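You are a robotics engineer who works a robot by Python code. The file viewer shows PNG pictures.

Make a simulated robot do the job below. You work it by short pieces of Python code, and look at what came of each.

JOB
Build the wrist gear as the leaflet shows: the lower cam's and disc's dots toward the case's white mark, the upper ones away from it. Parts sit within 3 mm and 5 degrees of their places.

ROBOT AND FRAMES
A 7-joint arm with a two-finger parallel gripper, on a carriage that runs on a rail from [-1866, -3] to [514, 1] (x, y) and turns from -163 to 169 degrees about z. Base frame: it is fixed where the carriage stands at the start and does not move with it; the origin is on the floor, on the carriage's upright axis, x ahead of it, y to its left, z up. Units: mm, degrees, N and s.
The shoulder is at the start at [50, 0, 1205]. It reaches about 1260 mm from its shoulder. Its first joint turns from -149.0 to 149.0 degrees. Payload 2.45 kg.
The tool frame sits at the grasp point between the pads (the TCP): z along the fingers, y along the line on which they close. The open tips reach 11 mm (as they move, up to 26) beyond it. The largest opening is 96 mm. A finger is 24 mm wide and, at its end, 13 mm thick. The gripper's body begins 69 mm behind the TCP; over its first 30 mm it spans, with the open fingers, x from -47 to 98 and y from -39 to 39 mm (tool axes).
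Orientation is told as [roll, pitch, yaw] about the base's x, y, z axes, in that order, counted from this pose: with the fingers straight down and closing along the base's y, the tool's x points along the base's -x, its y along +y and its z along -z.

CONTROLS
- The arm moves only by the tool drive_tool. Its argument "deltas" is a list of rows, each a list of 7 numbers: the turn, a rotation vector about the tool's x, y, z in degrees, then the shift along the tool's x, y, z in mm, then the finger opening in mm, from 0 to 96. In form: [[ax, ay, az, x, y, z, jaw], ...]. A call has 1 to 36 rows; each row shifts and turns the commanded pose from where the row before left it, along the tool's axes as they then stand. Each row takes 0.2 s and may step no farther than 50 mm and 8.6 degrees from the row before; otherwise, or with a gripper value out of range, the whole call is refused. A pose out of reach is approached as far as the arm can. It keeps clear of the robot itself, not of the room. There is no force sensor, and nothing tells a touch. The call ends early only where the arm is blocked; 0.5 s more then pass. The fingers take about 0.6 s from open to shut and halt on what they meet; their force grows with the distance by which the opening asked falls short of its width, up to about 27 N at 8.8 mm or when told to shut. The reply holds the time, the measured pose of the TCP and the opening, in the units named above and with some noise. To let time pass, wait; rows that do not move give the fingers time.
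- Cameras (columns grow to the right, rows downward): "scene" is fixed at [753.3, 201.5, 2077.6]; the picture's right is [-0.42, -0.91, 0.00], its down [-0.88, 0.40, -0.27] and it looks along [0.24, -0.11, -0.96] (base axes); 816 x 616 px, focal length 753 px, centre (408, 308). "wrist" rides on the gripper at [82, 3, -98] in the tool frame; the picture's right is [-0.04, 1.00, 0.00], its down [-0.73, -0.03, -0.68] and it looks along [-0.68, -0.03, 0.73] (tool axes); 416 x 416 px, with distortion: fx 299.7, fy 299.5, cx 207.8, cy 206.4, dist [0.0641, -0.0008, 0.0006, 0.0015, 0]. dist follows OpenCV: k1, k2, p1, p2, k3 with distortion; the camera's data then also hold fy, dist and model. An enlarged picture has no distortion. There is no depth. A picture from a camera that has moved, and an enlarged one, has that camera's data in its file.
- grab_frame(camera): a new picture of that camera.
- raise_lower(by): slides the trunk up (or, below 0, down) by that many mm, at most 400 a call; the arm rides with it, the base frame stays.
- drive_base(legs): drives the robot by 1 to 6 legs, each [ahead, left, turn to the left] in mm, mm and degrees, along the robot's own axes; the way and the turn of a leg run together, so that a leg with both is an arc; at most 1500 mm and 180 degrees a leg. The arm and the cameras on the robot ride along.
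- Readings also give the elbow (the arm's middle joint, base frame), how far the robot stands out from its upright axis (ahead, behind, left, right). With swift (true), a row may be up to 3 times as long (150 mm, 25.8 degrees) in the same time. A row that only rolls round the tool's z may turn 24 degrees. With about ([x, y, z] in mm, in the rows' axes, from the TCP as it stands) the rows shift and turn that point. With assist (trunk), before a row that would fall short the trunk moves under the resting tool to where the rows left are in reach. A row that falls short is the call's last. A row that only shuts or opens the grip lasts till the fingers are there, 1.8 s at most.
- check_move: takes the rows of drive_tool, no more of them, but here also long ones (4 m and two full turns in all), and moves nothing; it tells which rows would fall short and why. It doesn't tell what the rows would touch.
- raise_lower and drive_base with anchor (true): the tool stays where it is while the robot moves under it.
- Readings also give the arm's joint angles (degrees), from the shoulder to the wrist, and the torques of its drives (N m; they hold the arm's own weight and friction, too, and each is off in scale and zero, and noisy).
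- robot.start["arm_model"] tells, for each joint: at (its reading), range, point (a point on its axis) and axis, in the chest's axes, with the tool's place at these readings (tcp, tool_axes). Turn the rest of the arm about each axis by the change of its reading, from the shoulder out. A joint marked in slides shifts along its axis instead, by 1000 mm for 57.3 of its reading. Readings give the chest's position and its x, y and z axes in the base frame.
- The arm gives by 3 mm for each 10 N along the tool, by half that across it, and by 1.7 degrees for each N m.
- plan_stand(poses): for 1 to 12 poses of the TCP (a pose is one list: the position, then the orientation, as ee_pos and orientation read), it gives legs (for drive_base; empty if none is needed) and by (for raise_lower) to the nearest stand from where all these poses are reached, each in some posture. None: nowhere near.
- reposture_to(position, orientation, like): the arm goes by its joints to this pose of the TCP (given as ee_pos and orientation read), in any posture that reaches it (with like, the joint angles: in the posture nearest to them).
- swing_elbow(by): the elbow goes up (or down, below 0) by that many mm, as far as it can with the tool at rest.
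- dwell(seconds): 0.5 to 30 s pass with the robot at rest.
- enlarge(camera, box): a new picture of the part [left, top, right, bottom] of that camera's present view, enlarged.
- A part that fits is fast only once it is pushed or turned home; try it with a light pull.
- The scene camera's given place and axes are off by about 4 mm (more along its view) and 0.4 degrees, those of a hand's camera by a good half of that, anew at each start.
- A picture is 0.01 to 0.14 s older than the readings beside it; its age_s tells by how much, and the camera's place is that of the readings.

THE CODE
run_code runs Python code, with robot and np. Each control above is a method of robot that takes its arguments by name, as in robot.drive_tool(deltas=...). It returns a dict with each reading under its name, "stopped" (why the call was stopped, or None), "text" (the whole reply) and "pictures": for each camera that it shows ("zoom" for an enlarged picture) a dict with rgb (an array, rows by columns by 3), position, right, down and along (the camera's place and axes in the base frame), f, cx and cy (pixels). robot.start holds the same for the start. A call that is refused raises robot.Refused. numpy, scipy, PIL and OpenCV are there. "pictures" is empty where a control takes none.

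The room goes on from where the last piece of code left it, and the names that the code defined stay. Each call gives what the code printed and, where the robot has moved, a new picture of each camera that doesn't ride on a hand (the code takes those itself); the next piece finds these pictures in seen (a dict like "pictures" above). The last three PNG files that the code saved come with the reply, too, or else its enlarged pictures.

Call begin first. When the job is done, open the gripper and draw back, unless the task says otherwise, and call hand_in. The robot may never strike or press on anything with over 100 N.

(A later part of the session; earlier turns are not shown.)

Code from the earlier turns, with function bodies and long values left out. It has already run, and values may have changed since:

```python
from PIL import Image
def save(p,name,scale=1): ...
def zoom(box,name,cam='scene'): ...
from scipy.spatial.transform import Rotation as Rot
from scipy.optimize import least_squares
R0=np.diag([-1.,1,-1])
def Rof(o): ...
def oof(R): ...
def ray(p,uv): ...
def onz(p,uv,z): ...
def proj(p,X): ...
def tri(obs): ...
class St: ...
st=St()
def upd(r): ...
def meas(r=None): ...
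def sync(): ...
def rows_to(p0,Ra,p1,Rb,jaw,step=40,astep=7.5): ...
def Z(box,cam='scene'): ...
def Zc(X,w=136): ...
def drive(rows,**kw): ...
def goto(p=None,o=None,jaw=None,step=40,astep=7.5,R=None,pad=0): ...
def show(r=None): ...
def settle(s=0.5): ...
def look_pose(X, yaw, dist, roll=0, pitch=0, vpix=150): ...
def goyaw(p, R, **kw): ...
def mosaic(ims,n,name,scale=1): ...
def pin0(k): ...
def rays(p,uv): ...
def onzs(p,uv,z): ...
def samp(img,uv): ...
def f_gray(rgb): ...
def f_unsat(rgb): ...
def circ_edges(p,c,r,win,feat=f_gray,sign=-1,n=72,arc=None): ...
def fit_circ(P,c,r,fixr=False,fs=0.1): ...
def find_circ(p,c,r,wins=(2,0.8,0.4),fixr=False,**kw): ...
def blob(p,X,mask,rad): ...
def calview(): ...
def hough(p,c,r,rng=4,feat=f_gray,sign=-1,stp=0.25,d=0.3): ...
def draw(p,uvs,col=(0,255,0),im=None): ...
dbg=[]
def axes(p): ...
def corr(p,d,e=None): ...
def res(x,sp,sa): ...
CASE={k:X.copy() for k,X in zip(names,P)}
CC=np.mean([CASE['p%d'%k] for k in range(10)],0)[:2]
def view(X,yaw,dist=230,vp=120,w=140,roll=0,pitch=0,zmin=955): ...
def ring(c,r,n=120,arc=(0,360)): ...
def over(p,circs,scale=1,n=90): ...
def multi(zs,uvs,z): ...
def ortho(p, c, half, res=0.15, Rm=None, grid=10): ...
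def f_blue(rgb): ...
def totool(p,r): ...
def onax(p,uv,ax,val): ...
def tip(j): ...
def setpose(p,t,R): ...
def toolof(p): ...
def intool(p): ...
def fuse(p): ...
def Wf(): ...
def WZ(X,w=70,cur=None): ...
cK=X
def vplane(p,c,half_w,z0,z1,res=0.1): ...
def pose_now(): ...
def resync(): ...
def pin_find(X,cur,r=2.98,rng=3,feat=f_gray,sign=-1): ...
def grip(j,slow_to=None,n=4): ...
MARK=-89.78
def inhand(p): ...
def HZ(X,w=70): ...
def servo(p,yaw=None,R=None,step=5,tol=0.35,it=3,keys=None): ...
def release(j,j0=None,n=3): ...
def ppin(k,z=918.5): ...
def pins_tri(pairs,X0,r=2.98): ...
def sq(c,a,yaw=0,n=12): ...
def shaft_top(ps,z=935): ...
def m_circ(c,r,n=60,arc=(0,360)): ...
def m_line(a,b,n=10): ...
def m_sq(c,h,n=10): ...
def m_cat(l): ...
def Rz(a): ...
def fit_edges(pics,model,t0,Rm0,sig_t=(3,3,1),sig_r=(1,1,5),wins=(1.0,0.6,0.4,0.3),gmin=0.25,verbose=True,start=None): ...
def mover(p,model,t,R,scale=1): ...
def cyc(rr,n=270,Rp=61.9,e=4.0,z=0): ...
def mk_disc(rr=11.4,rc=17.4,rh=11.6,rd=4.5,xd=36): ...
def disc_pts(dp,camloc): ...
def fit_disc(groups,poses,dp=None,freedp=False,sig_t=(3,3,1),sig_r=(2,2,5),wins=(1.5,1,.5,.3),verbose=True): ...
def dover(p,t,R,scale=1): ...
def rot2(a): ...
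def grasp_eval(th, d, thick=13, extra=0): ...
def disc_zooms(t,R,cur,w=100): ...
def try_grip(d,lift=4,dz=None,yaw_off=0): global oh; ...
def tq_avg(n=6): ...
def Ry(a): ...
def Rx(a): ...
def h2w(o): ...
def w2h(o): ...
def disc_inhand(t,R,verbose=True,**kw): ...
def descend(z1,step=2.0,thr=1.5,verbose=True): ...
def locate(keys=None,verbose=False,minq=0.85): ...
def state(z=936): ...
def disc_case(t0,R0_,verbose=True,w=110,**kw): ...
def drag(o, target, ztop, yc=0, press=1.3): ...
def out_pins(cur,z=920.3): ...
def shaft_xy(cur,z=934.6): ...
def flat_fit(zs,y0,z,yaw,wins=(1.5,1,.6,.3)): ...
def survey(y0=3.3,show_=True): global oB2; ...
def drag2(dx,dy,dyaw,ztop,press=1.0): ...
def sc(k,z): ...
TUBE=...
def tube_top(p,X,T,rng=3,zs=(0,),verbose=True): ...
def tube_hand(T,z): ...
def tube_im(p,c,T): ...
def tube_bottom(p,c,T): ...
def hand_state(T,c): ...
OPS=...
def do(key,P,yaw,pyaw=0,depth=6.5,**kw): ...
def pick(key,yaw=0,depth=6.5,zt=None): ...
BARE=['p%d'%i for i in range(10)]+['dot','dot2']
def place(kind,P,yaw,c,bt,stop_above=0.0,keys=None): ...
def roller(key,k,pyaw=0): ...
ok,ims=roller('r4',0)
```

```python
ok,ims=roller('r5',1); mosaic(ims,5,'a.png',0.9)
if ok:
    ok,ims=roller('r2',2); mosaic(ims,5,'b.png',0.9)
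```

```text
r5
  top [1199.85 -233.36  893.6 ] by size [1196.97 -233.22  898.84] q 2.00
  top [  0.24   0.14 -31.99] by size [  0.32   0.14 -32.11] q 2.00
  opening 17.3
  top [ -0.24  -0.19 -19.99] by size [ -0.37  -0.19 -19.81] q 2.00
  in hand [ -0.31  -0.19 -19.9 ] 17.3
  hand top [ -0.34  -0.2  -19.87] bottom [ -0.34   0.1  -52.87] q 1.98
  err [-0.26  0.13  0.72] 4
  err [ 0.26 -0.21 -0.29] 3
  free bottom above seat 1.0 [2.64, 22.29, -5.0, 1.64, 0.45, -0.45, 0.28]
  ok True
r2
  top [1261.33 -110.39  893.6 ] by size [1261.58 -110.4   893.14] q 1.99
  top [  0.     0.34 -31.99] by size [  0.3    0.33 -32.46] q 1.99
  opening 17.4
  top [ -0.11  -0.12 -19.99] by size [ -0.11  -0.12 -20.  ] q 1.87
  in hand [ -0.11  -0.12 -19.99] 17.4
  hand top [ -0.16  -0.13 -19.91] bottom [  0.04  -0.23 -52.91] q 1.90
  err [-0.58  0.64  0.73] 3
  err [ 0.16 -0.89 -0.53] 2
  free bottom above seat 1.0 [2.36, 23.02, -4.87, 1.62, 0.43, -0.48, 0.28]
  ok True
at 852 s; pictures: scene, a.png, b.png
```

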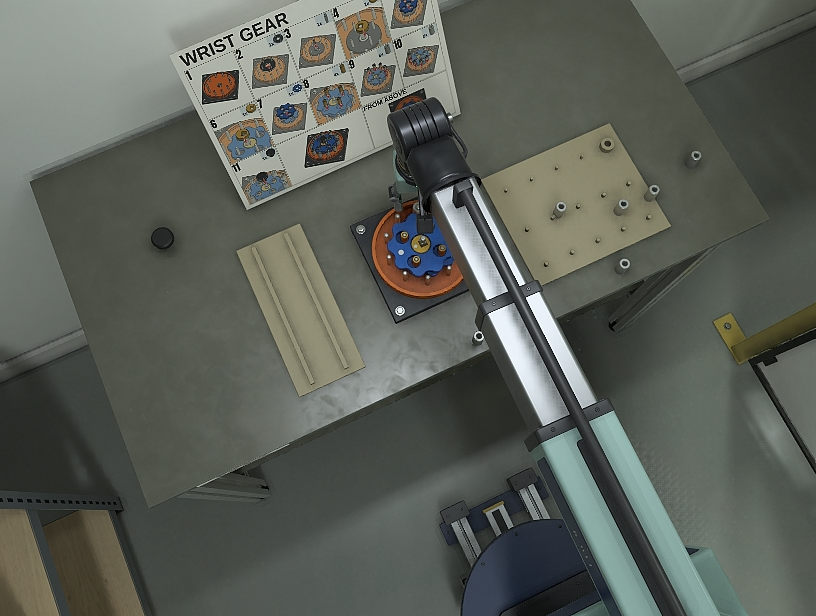

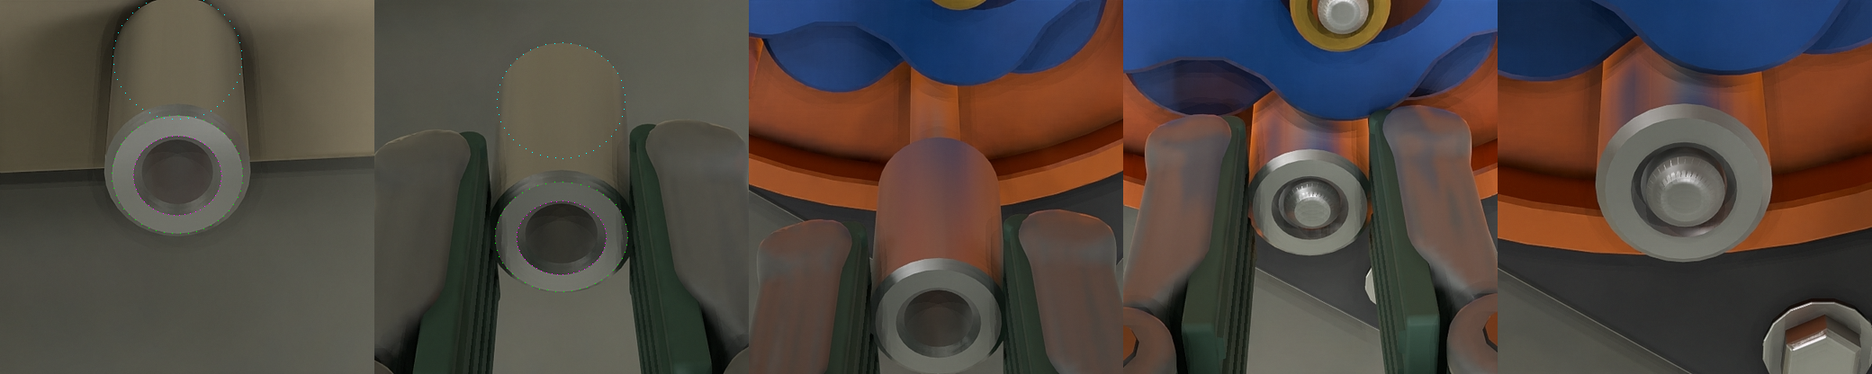

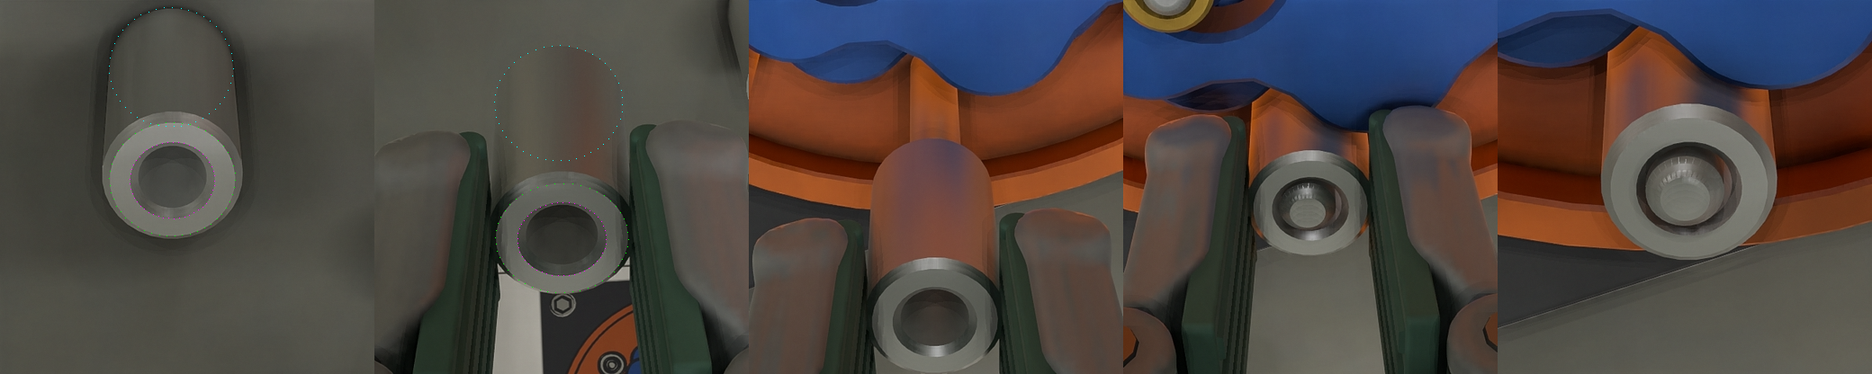

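```python
ok,ims=roller('r1',3); mosaic(ims,5,'a.png',0.9)
if ok:
    ok,ims=roller('r6',4); mosaic(ims,5,'b.png',0.9)
```

```text
r1
  top [1284.21  -65.97  899.6 ] by size [1286.5   -66.07  895.51] q 1.38
  top [ -0.56   0.19 -31.99] by size [ -0.81   0.2  -31.59] q 1.55
  opening 18.1
  top [ -0.09  -0.1  -19.99] by size [  0.53  -0.11 -20.87] q 1.74
  in hand [  0.22  -0.1  -20.43] 18.1
  hand top [  0.39  -0.12 -20.72] bottom [  0.49  -0.22 -53.72] q 1.81
  err [ 1.18 -0.63  1.43] 3
  err [ 0.73  0.44 -0.91] 2
  free bottom above seat 0.2 [2.57, 21.84, -5.13, 1.52, 0.47, -0.79, 0.26]
  ok True
r6
  top [1098.05 -240.    899.6 ] by size [1097.91 -240.    899.86] q 1.98
  top [ -0.53  -0.2  -31.99] by size [ -0.75  -0.19 -31.64] q 1.99
  opening 17.8
  top [  0.77  -0.18 -19.99] by size [  0.05  -0.17 -18.98] q 1.70
  in hand [  0.41  -0.18 -19.49] 17.8
  hand top [  0.21  -0.19 -19.22] bottom [  0.11  -0.09 -52.22] q 1.69
  err [ 0.68 -0.91 -0.03] 3
  err [-0.87 -0.09 -0.07] 2
  free bottom above seat 1.7 [2.25, 22.6, -4.94, 1.34, 0.44, -0.58, 0.29]
  ok True
at 925 s; pictures: scene, a.png, b.png
```

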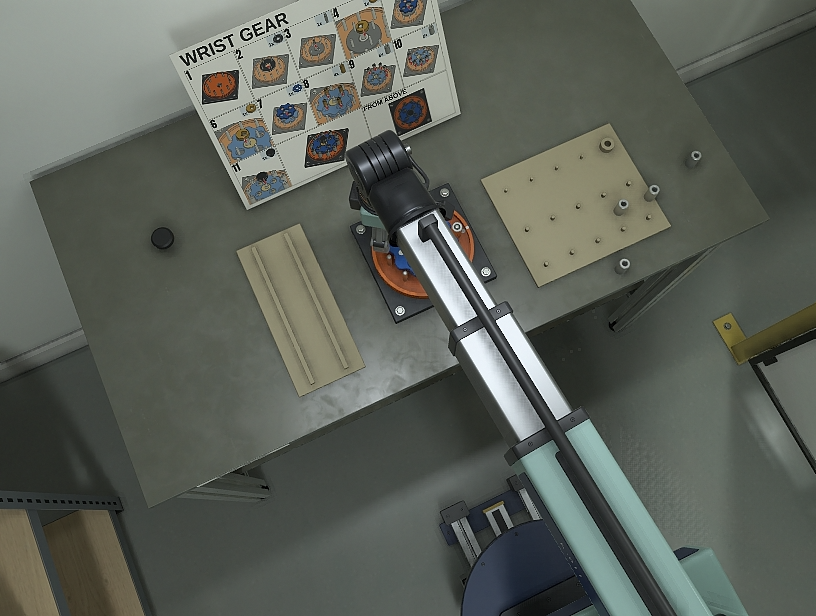

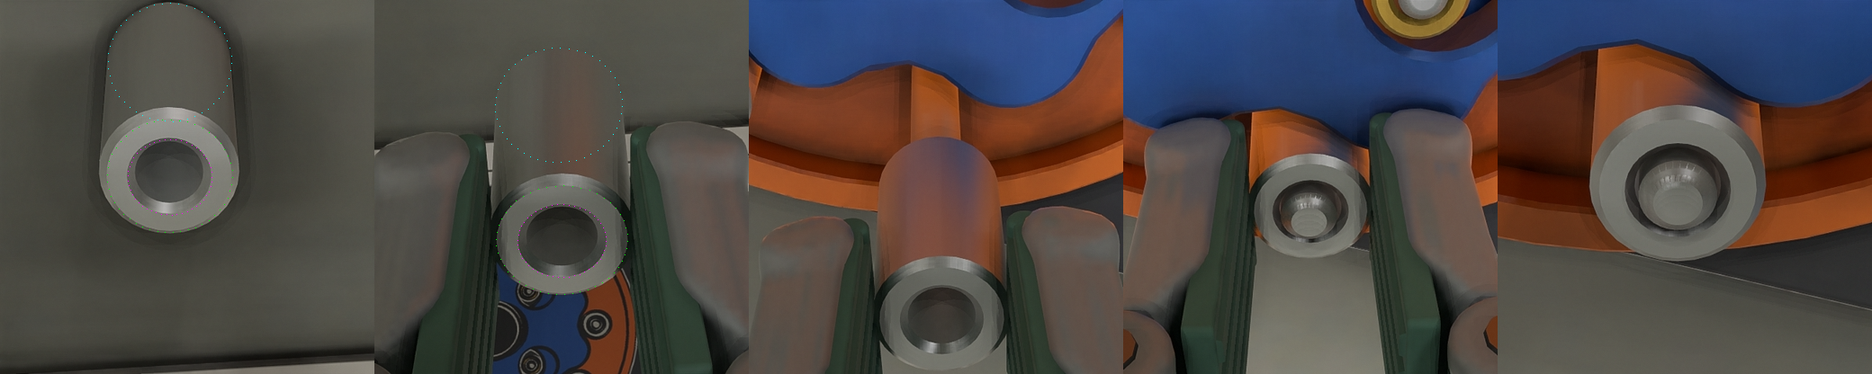

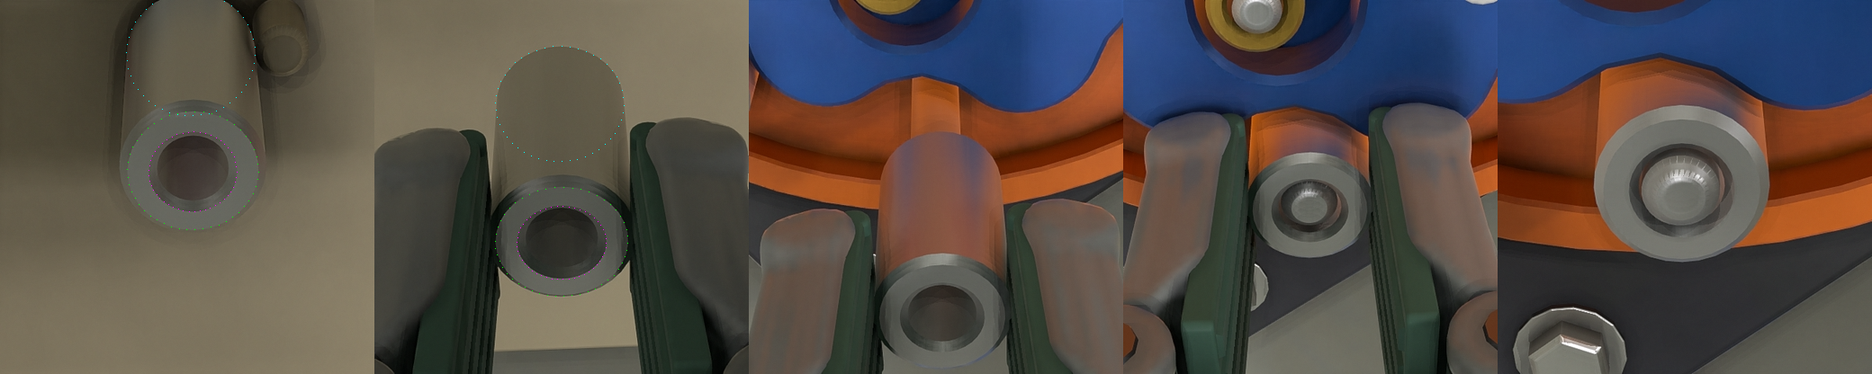

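```python
ok,ims=roller('r3',5); mosaic(ims,5,'a.png',0.9)
if ok:
    ok,ims=roller('r10',6); mosaic(ims,5,'b.png',0.9)
```

```text
r3
  top [956.27 -15.91 893.6 ] by size [956.38 -15.92 893.4 ] q 1.98
  top [ -0.06  -0.61 -31.99] by size [ -0.24  -0.6  -31.71] q 1.98
  opening 18.2
  top [  0.46  -0.09 -19.99] by size [ -0.62  -0.07 -18.47] q 1.67
  in hand [ -0.08  -0.08 -19.23] 18.2
  hand top [ -0.37  -0.09 -18.82] bottom [ -0.27  -0.39 -51.82] q 1.72
  err [-0.84  1.59 -0.37] 3
  err [ 0.49  0.47 -0.43] 2
  free bottom above seat 2.1 [2.47, 21.14, -5.12, 1.9, 0.4, -0.46, 0.29]
  ok True
r10
  top [ 961.13 -289.44  899.6 ] by size [ 963.11 -289.46  895.77] q 1.34
  top [ -0.32  -0.02 -31.99] by size [ -1.08  -0.01 -30.8 ] q 1.54
  opening 17.5
  top [ -0.93  -0.13 -19.99] by size [ -0.58  -0.14 -20.49] q 1.64
  in hand [ -0.76  -0.13 -20.24] 17.5
  hand top [ -0.7   -0.15 -20.34] bottom [ -0.6   -0.15 -53.34] q 1.70
  err [ 0.69 -0.98  0.66] 3
  err [ 0.49  0.33 -0.31] 2
  free bottom above seat 0.6 [2.44, 17.98, -5.24, 1.38, 0.42, -0.41, 0.27]
  ok True
at 999 s; pictures: scene, a.png, b.png
```

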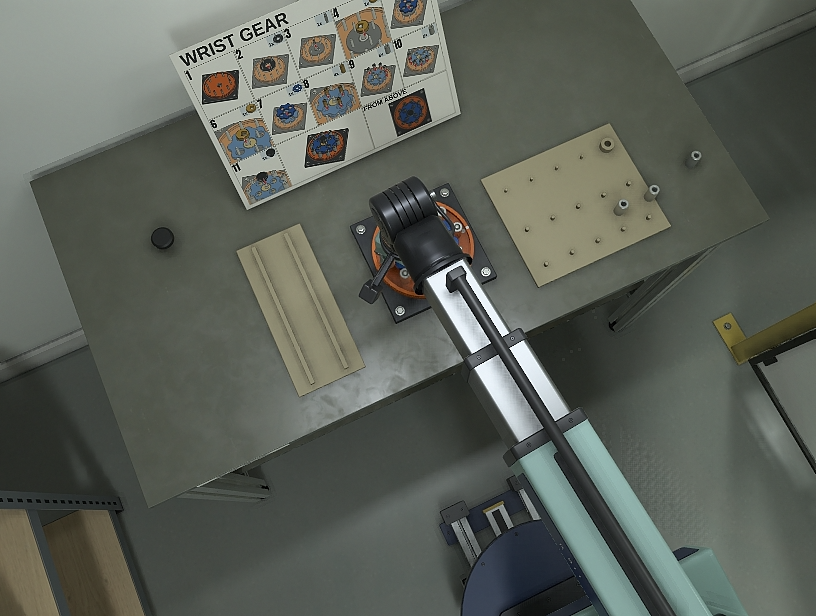

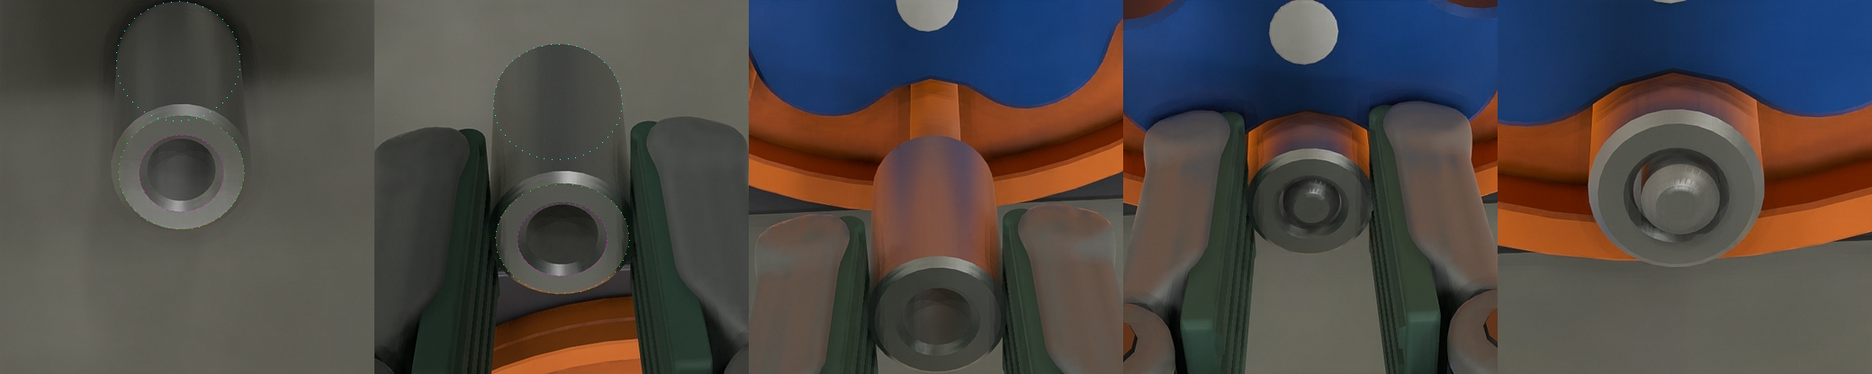

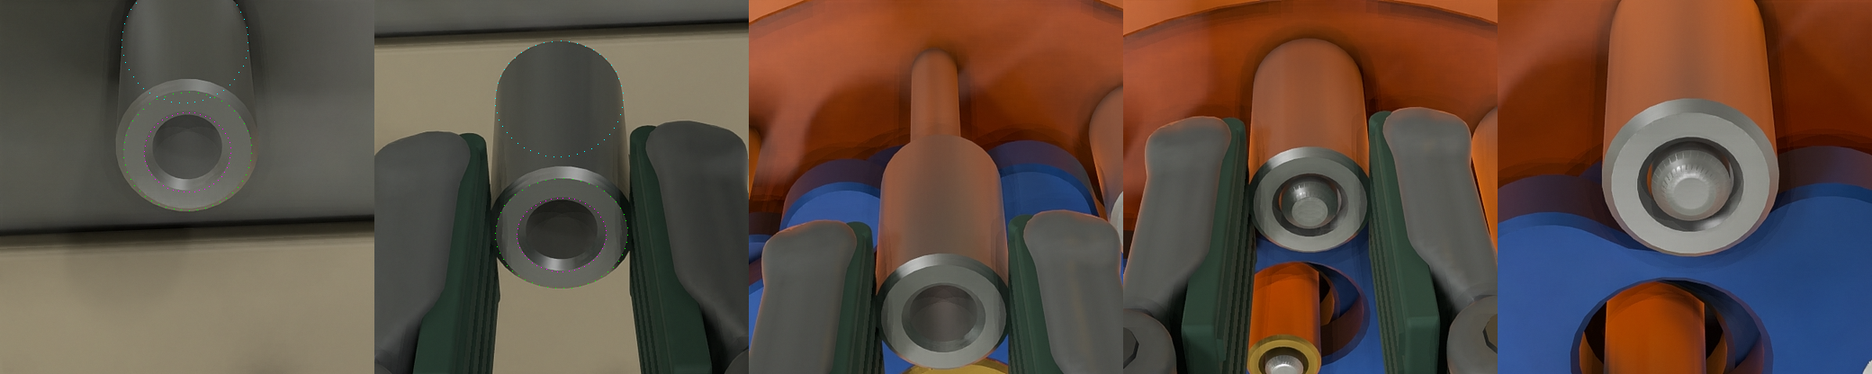

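```python
ok,ims=roller('r7',7); mosaic(ims,5,'a.png',0.9)
if ok:
    ok,ims=roller('r8',8); mosaic(ims,5,'b.png',0.9)
```

```text
r7
  top [1060.56 -338.45  893.6 ] by size [1057.62 -338.4   899.05] q 1.97
  top [  0.45  -0.16 -31.99] by size [  0.09  -0.15 -31.44] q 1.97
  opening 18.2
  top [  0.1   -0.11 -19.99] by size [ -0.49  -0.09 -19.16] q 1.65
  in hand [ -0.19  -0.1  -19.58] 18.2
  hand top [ -0.34  -0.13 -19.39] bottom [ -0.14  -0.23 -52.39] q 1.65
  err [-1.59  1.07 -2.21] 4
  err [-0.55  0.37 -0.33] 3
  free bottom above seat 1.5 [3.91, 19.17, -5.28, 1.5, 0.12, -0.16, 0.24]
  ok True
r8
  top [1057.83 -398.67  899.6 ] by size [1057.7  -398.66  899.84] q 1.97
  top [ -1.2    0.26 -31.99] by size [ -0.64   0.25 -32.87] q 1.97
  opening 17.9
  top [  0.94  -0.07 -19.99] by size [  0.55  -0.06 -19.45] q 1.74
  in hand [  0.74  -0.06 -19.72] 17.9
  hand top [  0.64  -0.07 -19.58] bottom [  0.74  -0.27 -52.58] q 1.71
  err [-1.13 -0.26 -1.28] 4
  err [-0.31  0.17 -0.  ] 3
  free bottom above seat 1.3 [2.39, 18.75, -5.41, 1.08, 0.43, -0.51, 0.3]
  ok True
at 1074 s; pictures: scene, a.png, b.png
```

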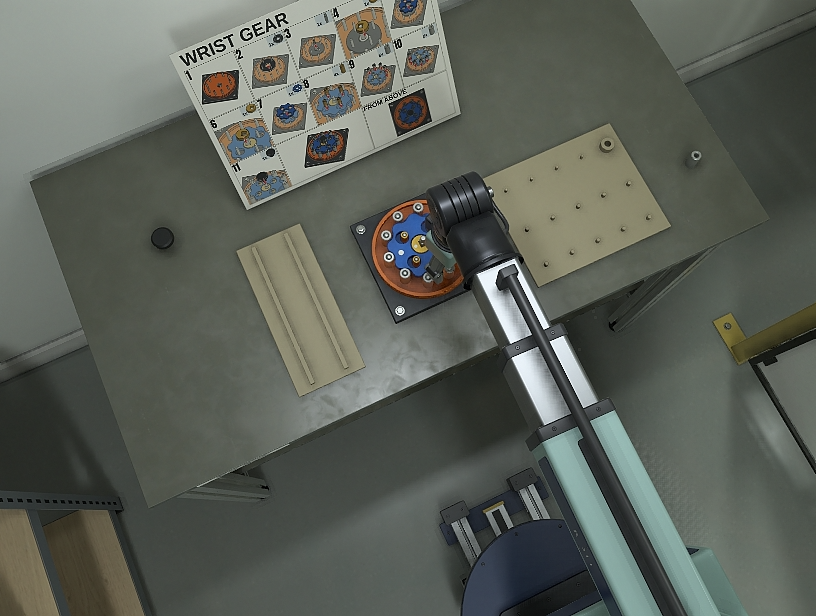

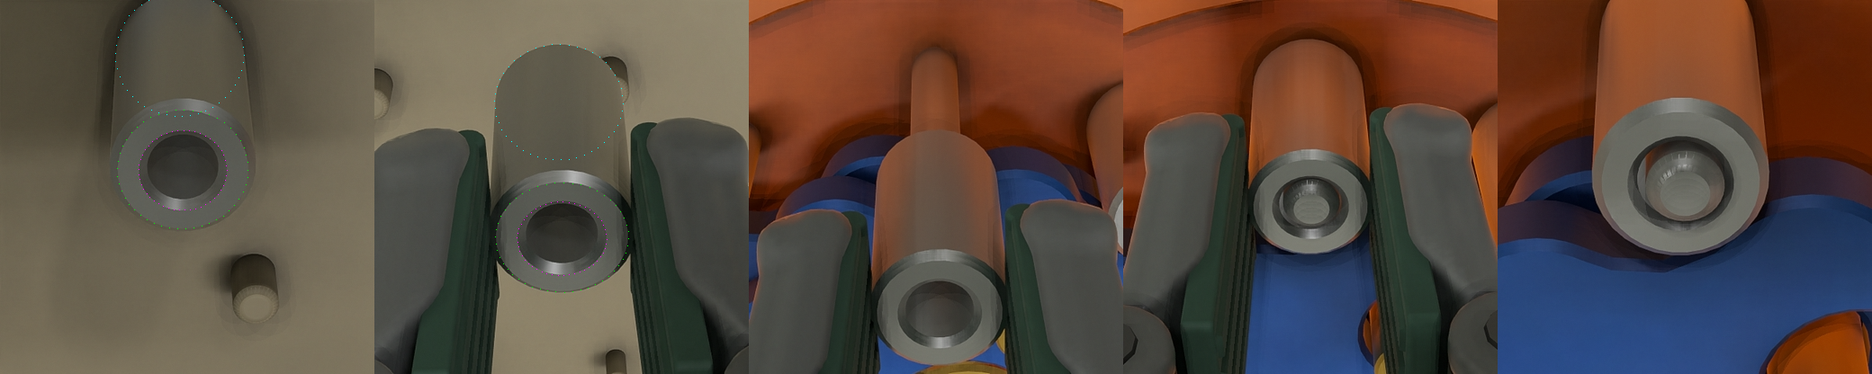

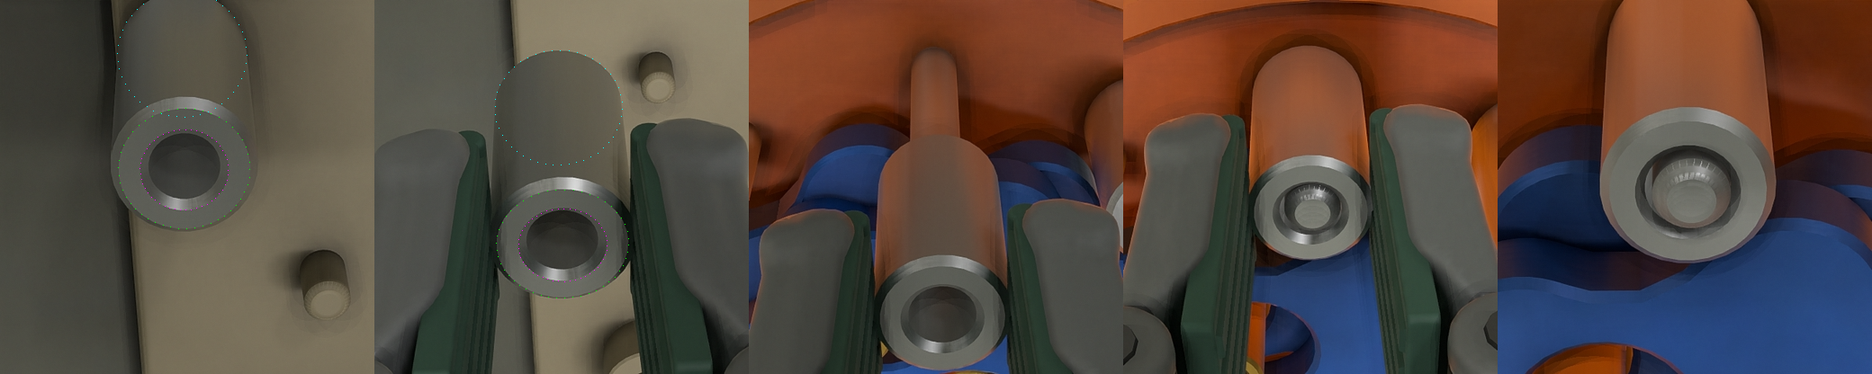

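```python
ok,ims=roller('r9',9); mosaic(ims,5,'a.png',0.9)
goto(st.p+[0,0,25]); goto([CC[0]-10,CC[1],985],0,jaw=96); settle(); t,R,cur,n=locate(['dot','dot2'],verbose=True); st.p=t.copy()
s,p=shaft_xy(cur); mosaic([WZ([*CC,912],260,cur),over(p,[(s,4.5)])],2,'b.png',1.7)
```

```text
r9
  top [1084.36 -499.16  893.6 ] by size [1084.63 -499.18  893.07] q 1.95
  top [ -0.1   -0.12 -31.99] by size [  0.63  -0.13 -33.13] q 1.96
  opening 17.8
  top [  0.16  -0.13 -19.99] by size [  0.68  -0.14 -20.72] q 1.99
  in hand [  0.42  -0.14 -20.36] 17.8
  hand top [  0.53  -0.15 -20.53] bottom [  0.73  -0.05 -53.53] q 1.99
  err [1.68 0.1  2.58] 3
  err [ 0.54 -0.44 -0.31] 1
  free bottom above seat 0.4 [2.43, 20.03, -6.0, 1.21, 0.42, -0.56, 0.28]
  ok True
locate ['dot'] dx [-0.93 -0.08 -0.22  0.01  0.04 -0.03] rms 0.02
shaft-CC [0.14 0.08] 0.99
at 1117 s; pictures: scene, a.png, b.png
```

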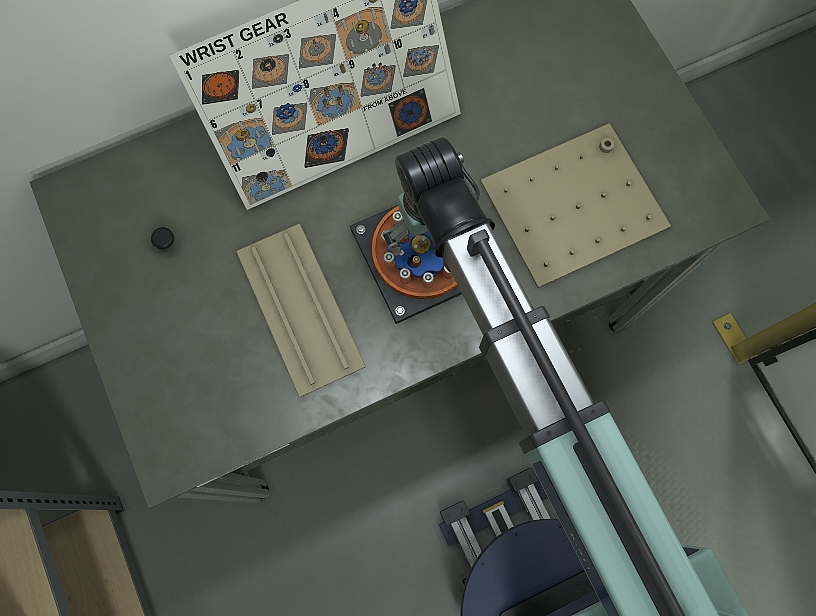

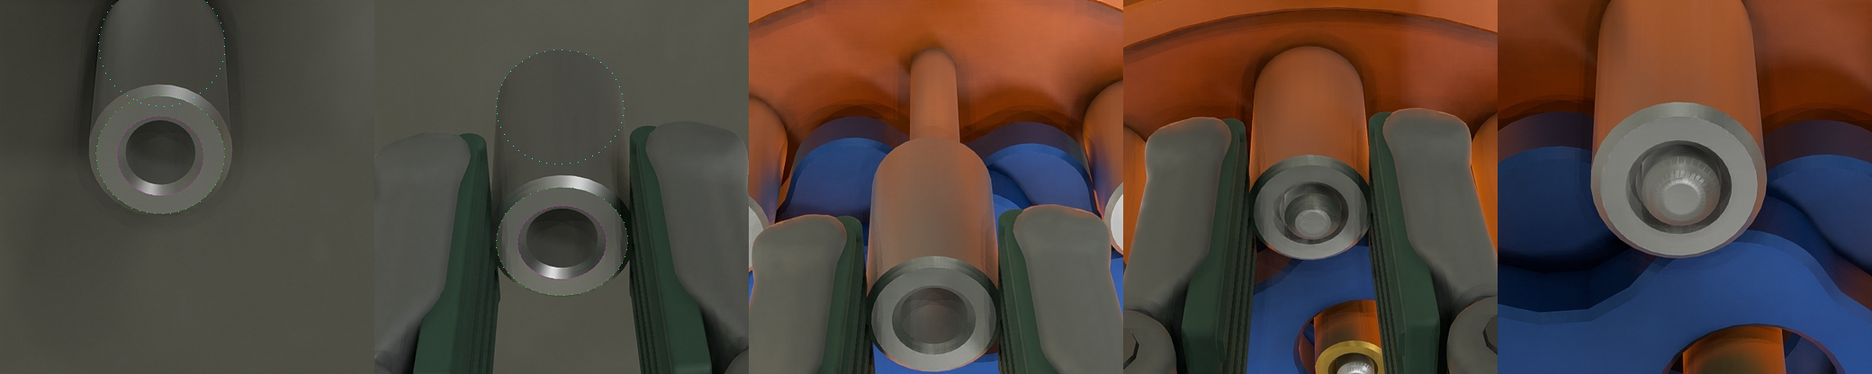

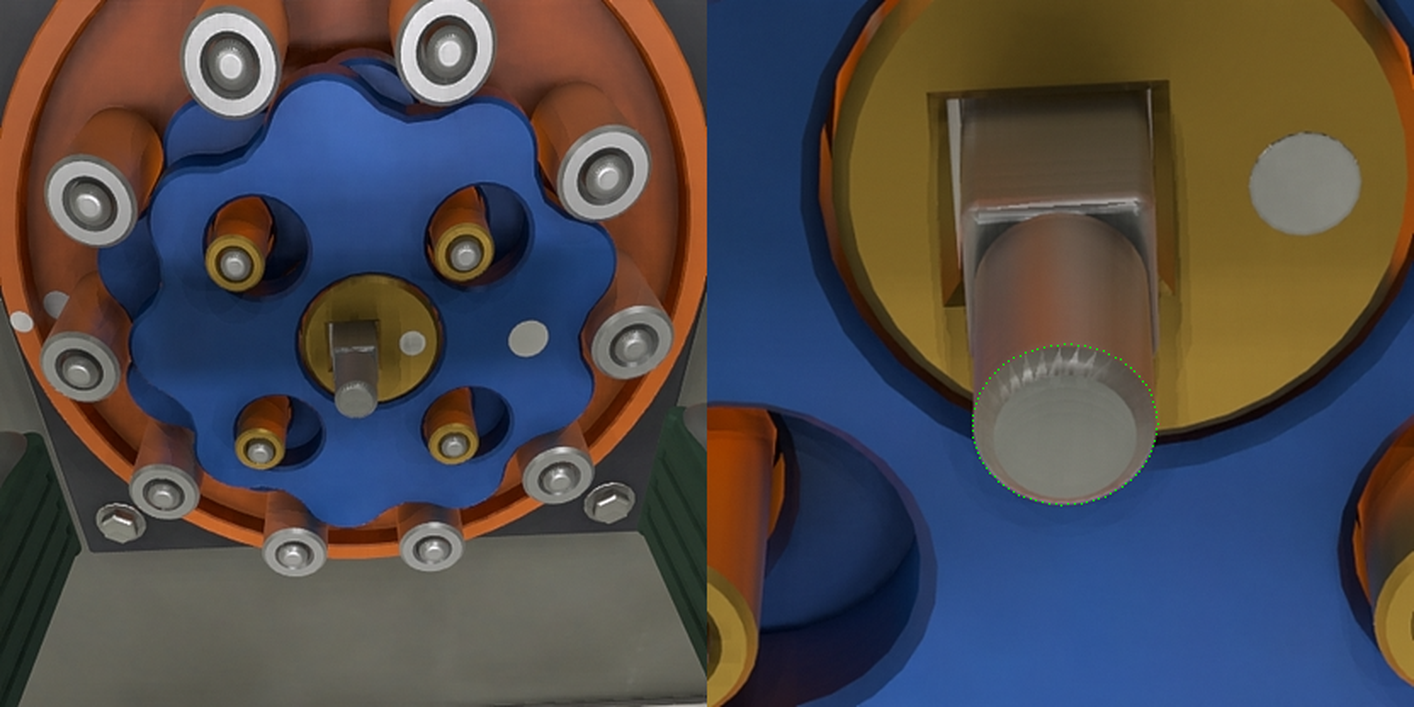

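```python
def locate2(verbose=True):
    t,R,cur=pose_now(); ob=[]
    for k in range(10):
        X=np.array([*CASE['p%d'%k][:2],917.5]); u=proj(cur,X)[0]
        if not(15<u[0]<400 and 18<u[1]<310): continue
        p=WZ(X,70,cur); c=hough(p,X,7.97,rng=2,sign=0); o=find_circ(p,c,7.97,wins=(.4,.3),sign=0)
        if o is None or o[2]<0.8 or abs(o[1]-7.97)>0.12: continue
        ob.append((k,X,p,proj(p,o[0])[0],0.25*p['f']/np.linalg.norm(X-p['position'])))
    X=CASE['dot']; u=proj(cur,X)[0]
    if 5<u[0]<410 and 5<u[1]<310:
        p=WZ(X,70,cur); c=hough(p,X,2.78,rng=2.5,feat=f_unsat); o=find_circ(p,c,2.78,wins=(.6,.4),feat=f_unsat)
        if o is not None and o[2]>0.9 and abs(o[1]-2.78)<0.12: ob.append(('dot',X,p,proj(p,o[0])[0],0.5))
    def f(x):
        RR=Rot.from_rotvec(x[3:],degrees=True).as_matrix()@R
        return np.concatenate([np.ravel([(proj(setpose(p,t+x[:3],RR),X)[0]-uv)/s for k,X,p,uv,s in ob]),x[:3]/0.6,x[3:]/0.08])
    s=least_squares(f,np.zeros(6),loss='soft_l1'); x=s.x
    if verbose: print('locate2',[o[0] for o in ob],x)
    t2,R2=t+x[:3],Rot.from_rotvec(x[3:],degrees=True).as_matrix()@R
    return t2,R2,setpose(cur,t2,R2),len(ob)
t,R,cur,n=locate2(); st.p,st.R=t,R; s,p=shaft_xy(cur)
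goto(st.p+[0,0,15]); goto([1250,380,1000],0,jaw=60); goto([cK[0],cK[1],990]); goto([cK[0],cK[1],925],step=12); cur=resync()
h=WZ(cK-[0,0,8],100,cur)
c=hough(h,cK,15.4,rng=3,sign=0); o=find_circ(h,c,15.4,wins=(.6,.4),sign=0); print(o[:3]); c=o[0]
mosaic([cur,h,over(h,[(c,o[1]),(c-[0,0,3],19),(c-[0,0,12],19),(c-[0,0,26],10)])],3,'a.png',1.3)
```

```text
locate2 [0, 1, 2, 3, 4, 5, 6, 8, 9, 'dot'] [-1.32  0.29  0.19 -0.07  0.    0.02]
shaft-CC [0.05 0.37] 0.97
(array([1341.21,  395.41,  886.31]), np.float64(15.634216669565026), 0.9444444444444444)
at 1123 s; pictures: scene, a.png
```

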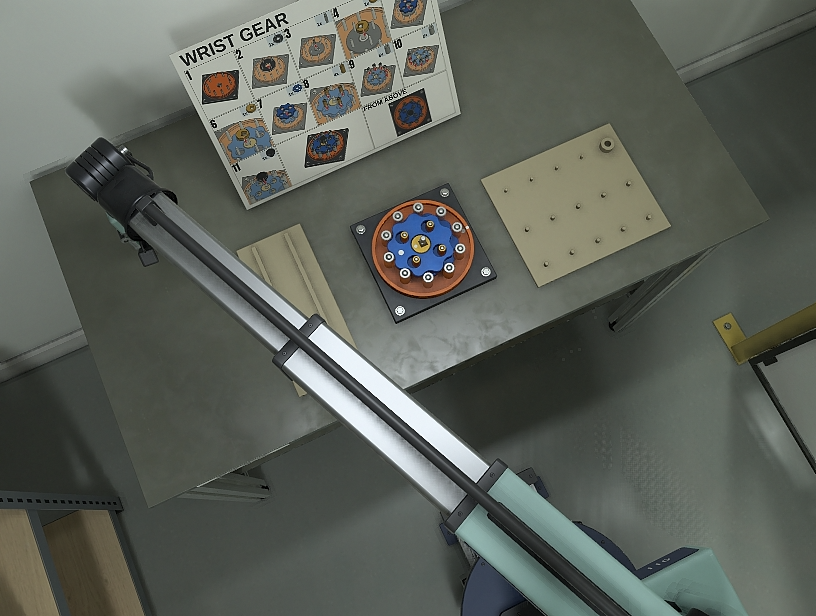

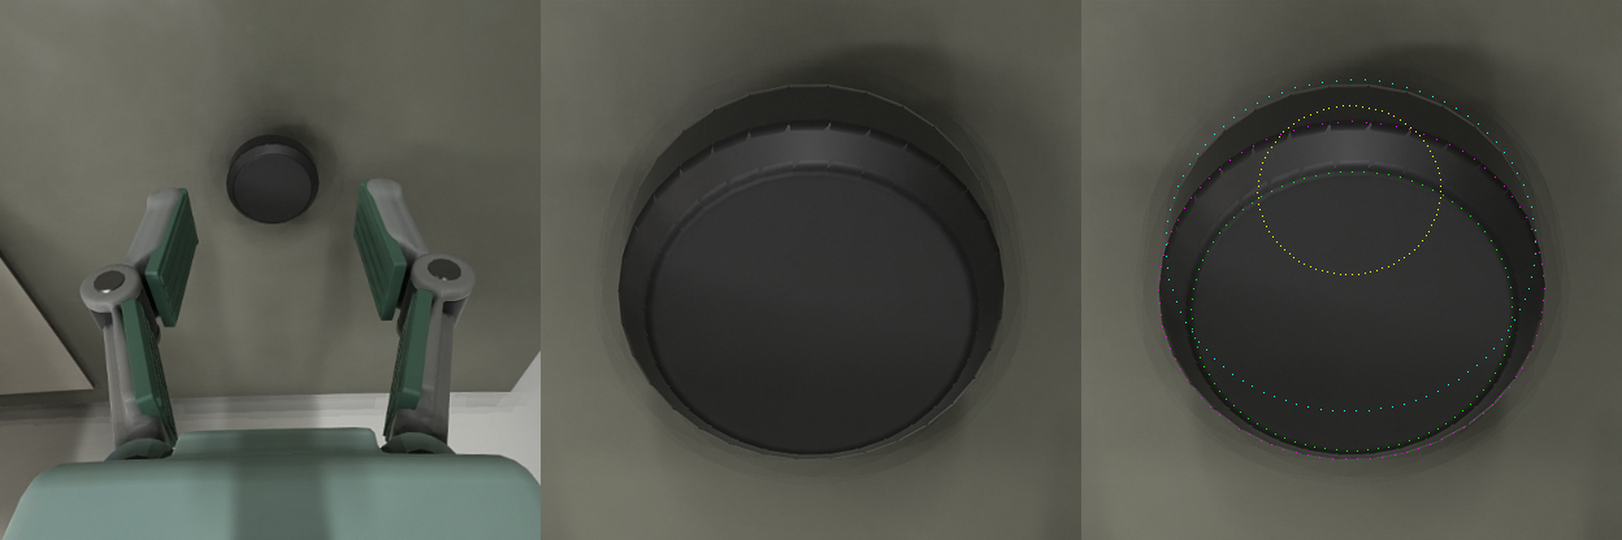

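```python
goto([c[0]+0.3,c[1]+0.15,912],jaw=52,step=5); ok=descend(899.8,4,thr=1.5); assert ok
print(grip(26,36)); goto(st.p+[0,0,15],step=4); goto(st.p+[0,0,85],step=20); goto([1200,150,1000],0,step=30); goto([CC[0]+5,CC[1],1003],step=20); settle()
t,R,cur,n=locate2(); st.p,st.R=t,R; s,p=shaft_xy(cur)
h=HZ([0,0,-20],120); c=hough(h,[0,-0.15,-14],15.63,rng=3,sign=0); o=find_circ(h,c,15.63,wins=(.5,.4),sign=0); print(o[:3]); kc=o[0]
o2=find_circ(h,kc-[0,0,3],19,wins=(.5,.4),sign=0); print(o2[:3])
mosaic([cur,over(h,[(kc,o[1]),(kc-[0,0,3],19),(kc-[0,0,11],19),(kc-[0,0,26],10)]),over(p,[(s,4.5)])],3,'a.png',1.3)
```

```text
free [(908.0, 30.51), (904.0, 30.58), (900.0, 30.69), (899.8, 30.75)]
37.6
locate2 [0, 5, 6, 9, 'dot'] [ 0.07  0.17  0.06 -0.04 -0.01  0.04]
shaft-CC [0.12 0.37] 0.97
(array([  0.45,  -0.05, -14.  ]), np.float64(15.904619318489917), 0.875)
(array([  0.43,  -0.18, -17.  ]), np.float64(18.822181782989095), 0.7222222222222222)
at 1138 s; pictures: scene, a.png
```

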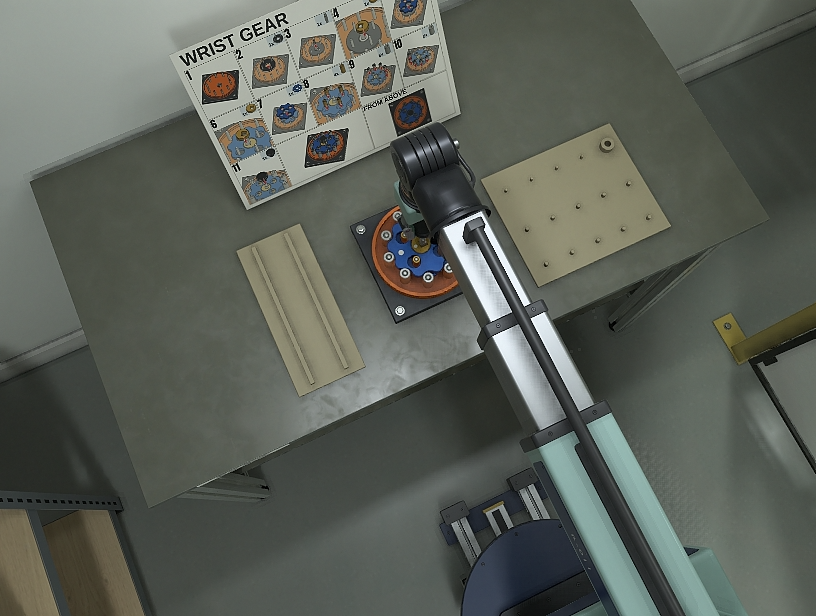

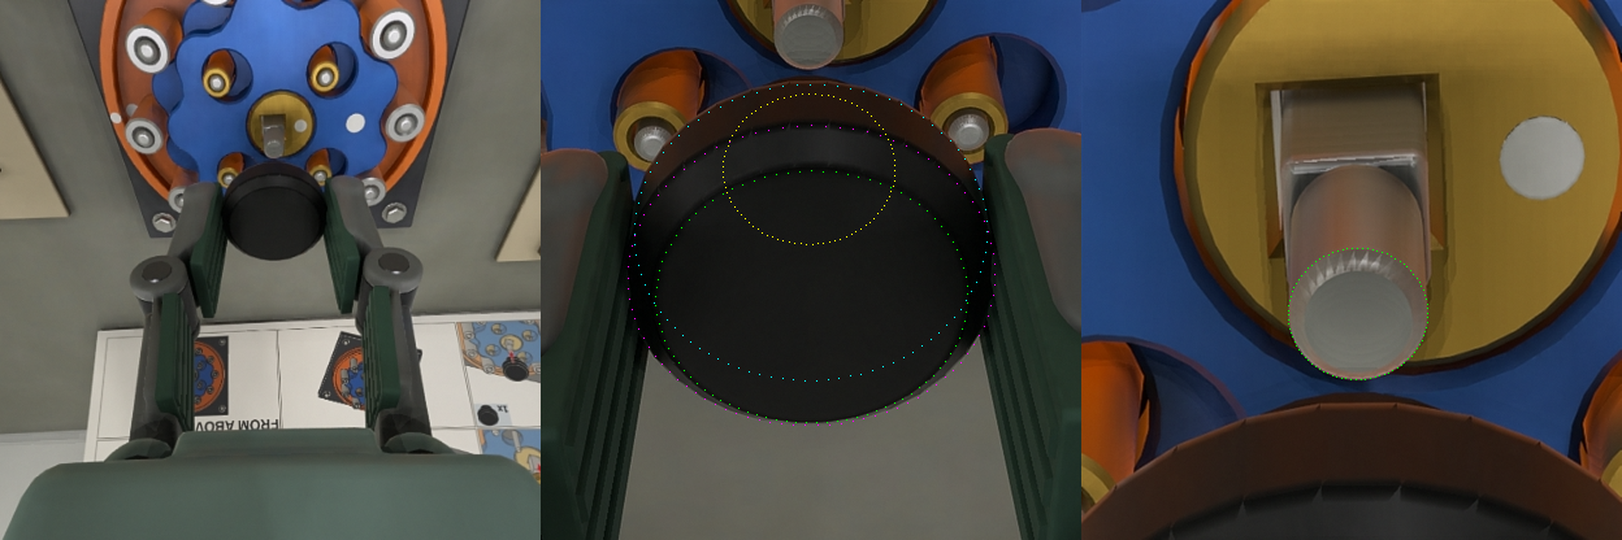

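```python
tg=CC+[0.1,0.37]-np.array([0.5,-0.12])
for z in (985,979):
    goto([*tg,z],0,step=6); settle(); t,R,cur,n=locate2(False); print(t-st.p,n); st.p=st.p+0.8*(t-st.p)
goto([*tg,978.5]); ok=descend(958,1.0,thr=1.5)
settle(); t,R,cur,n=locate2(False); print(t,t-st.p,n,st.last['joint torques'])
h=HZ([0,0,-22],130); c=hough(h,kc,15.9,rng=2,sign=0); print(find_circ(h,c,15.9,wins=(.5,.4),sign=0)[:3])
mosaic([cur,h],2,'a.png',1.5)
```

```text
[-0.24  0.29  0.57] 5
[-0.31  0.33  0.23] 7
contact [(977.5, 20.68), (976.5, 20.83), (975.5, 20.83), (974.5, 20.99), (973.5, 20.74), (972.5, 20.72), (971.5, 20.7), (970.5, 20.63), (969.5, 20.89), (968.5, 20.87), (967.5, 20.81), (966.5, 20.74), (965.5, 20.89), (964.5, 20.77), (963.5, 21.19), (962.5, 21.03), (961.5, 19.42), (960.5, 19.53), (959.5, 16.0)] 15.98
[1133.89    2.26  962.12] [ 0.88 -0.12  2.62] 7 [2.44, 15.98, -3.72, 1.95, 0.42, -0.72, 0.3]
(array([  0.46,  -0.06, -14.  ]), np.float64(15.927515677150065), 0.8611111111111112)
at 1151 s; pictures: scene, a.png
```

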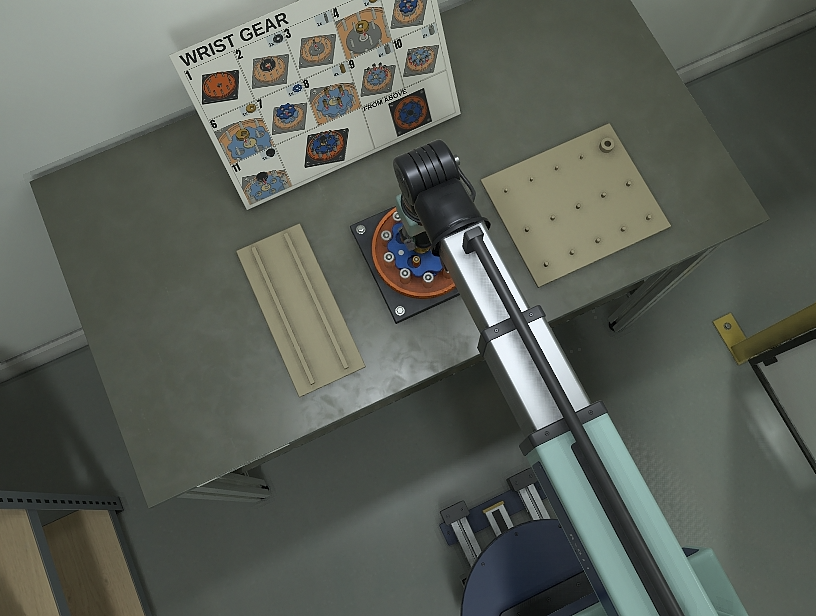

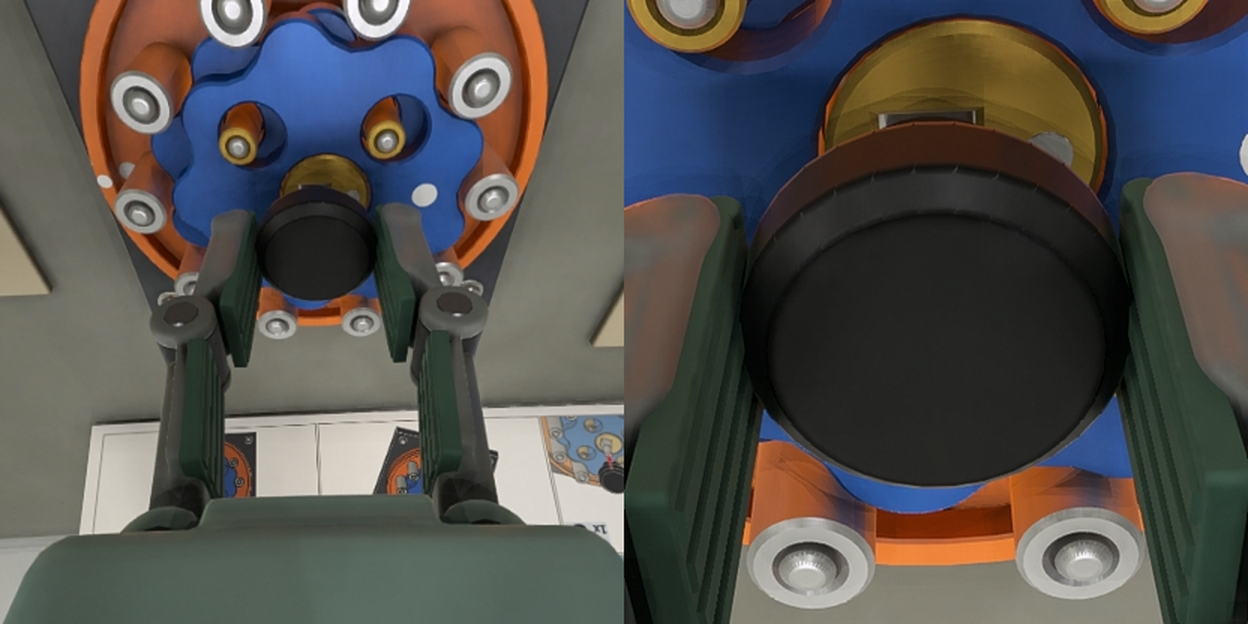

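```python
goto(st.p+[-0.5,0,2.0]); settle(); print(st.last['joint torques']); release(50,35,n=3); goto(st.p+[0,0,30],step=6); goto(st.p+[0,0,20],jaw=96); settle()
t,R,cur,n=locate2(); st.p,st.R=t,R; k1=WZ([*CC,945],80,cur)
p,R=look_pose([CC[0],CC[1],925],0,270,0,-28,185); print(p); assert p[2]>945
goto([p[0],p[1],1010],0); goto(p+[0,0,20],R=R,astep=4); goto(p,step=8); cur=resync(); h=WZ([*CC,925],70,cur); h2=WZ([*CC,905],200,cur)
mosaic([h2,h],2,'a.png',1.7); Image.fromarray(vplane(h,CC,22,900,955,0.08)).save('b.png')
```

```text
[2.08, 18.32, -5.76, 0.84, 0.57, -1.19, 0.31]
locate2 [0, 1, 2, 3, 4, 5, 6, 9, 'dot'] [ 0.07 -0.04  0.28 -0.02 -0.   -0.02]
[1003.45    6.41  982.58]
at 1162 s; pictures: scene, a.png, b.png
```

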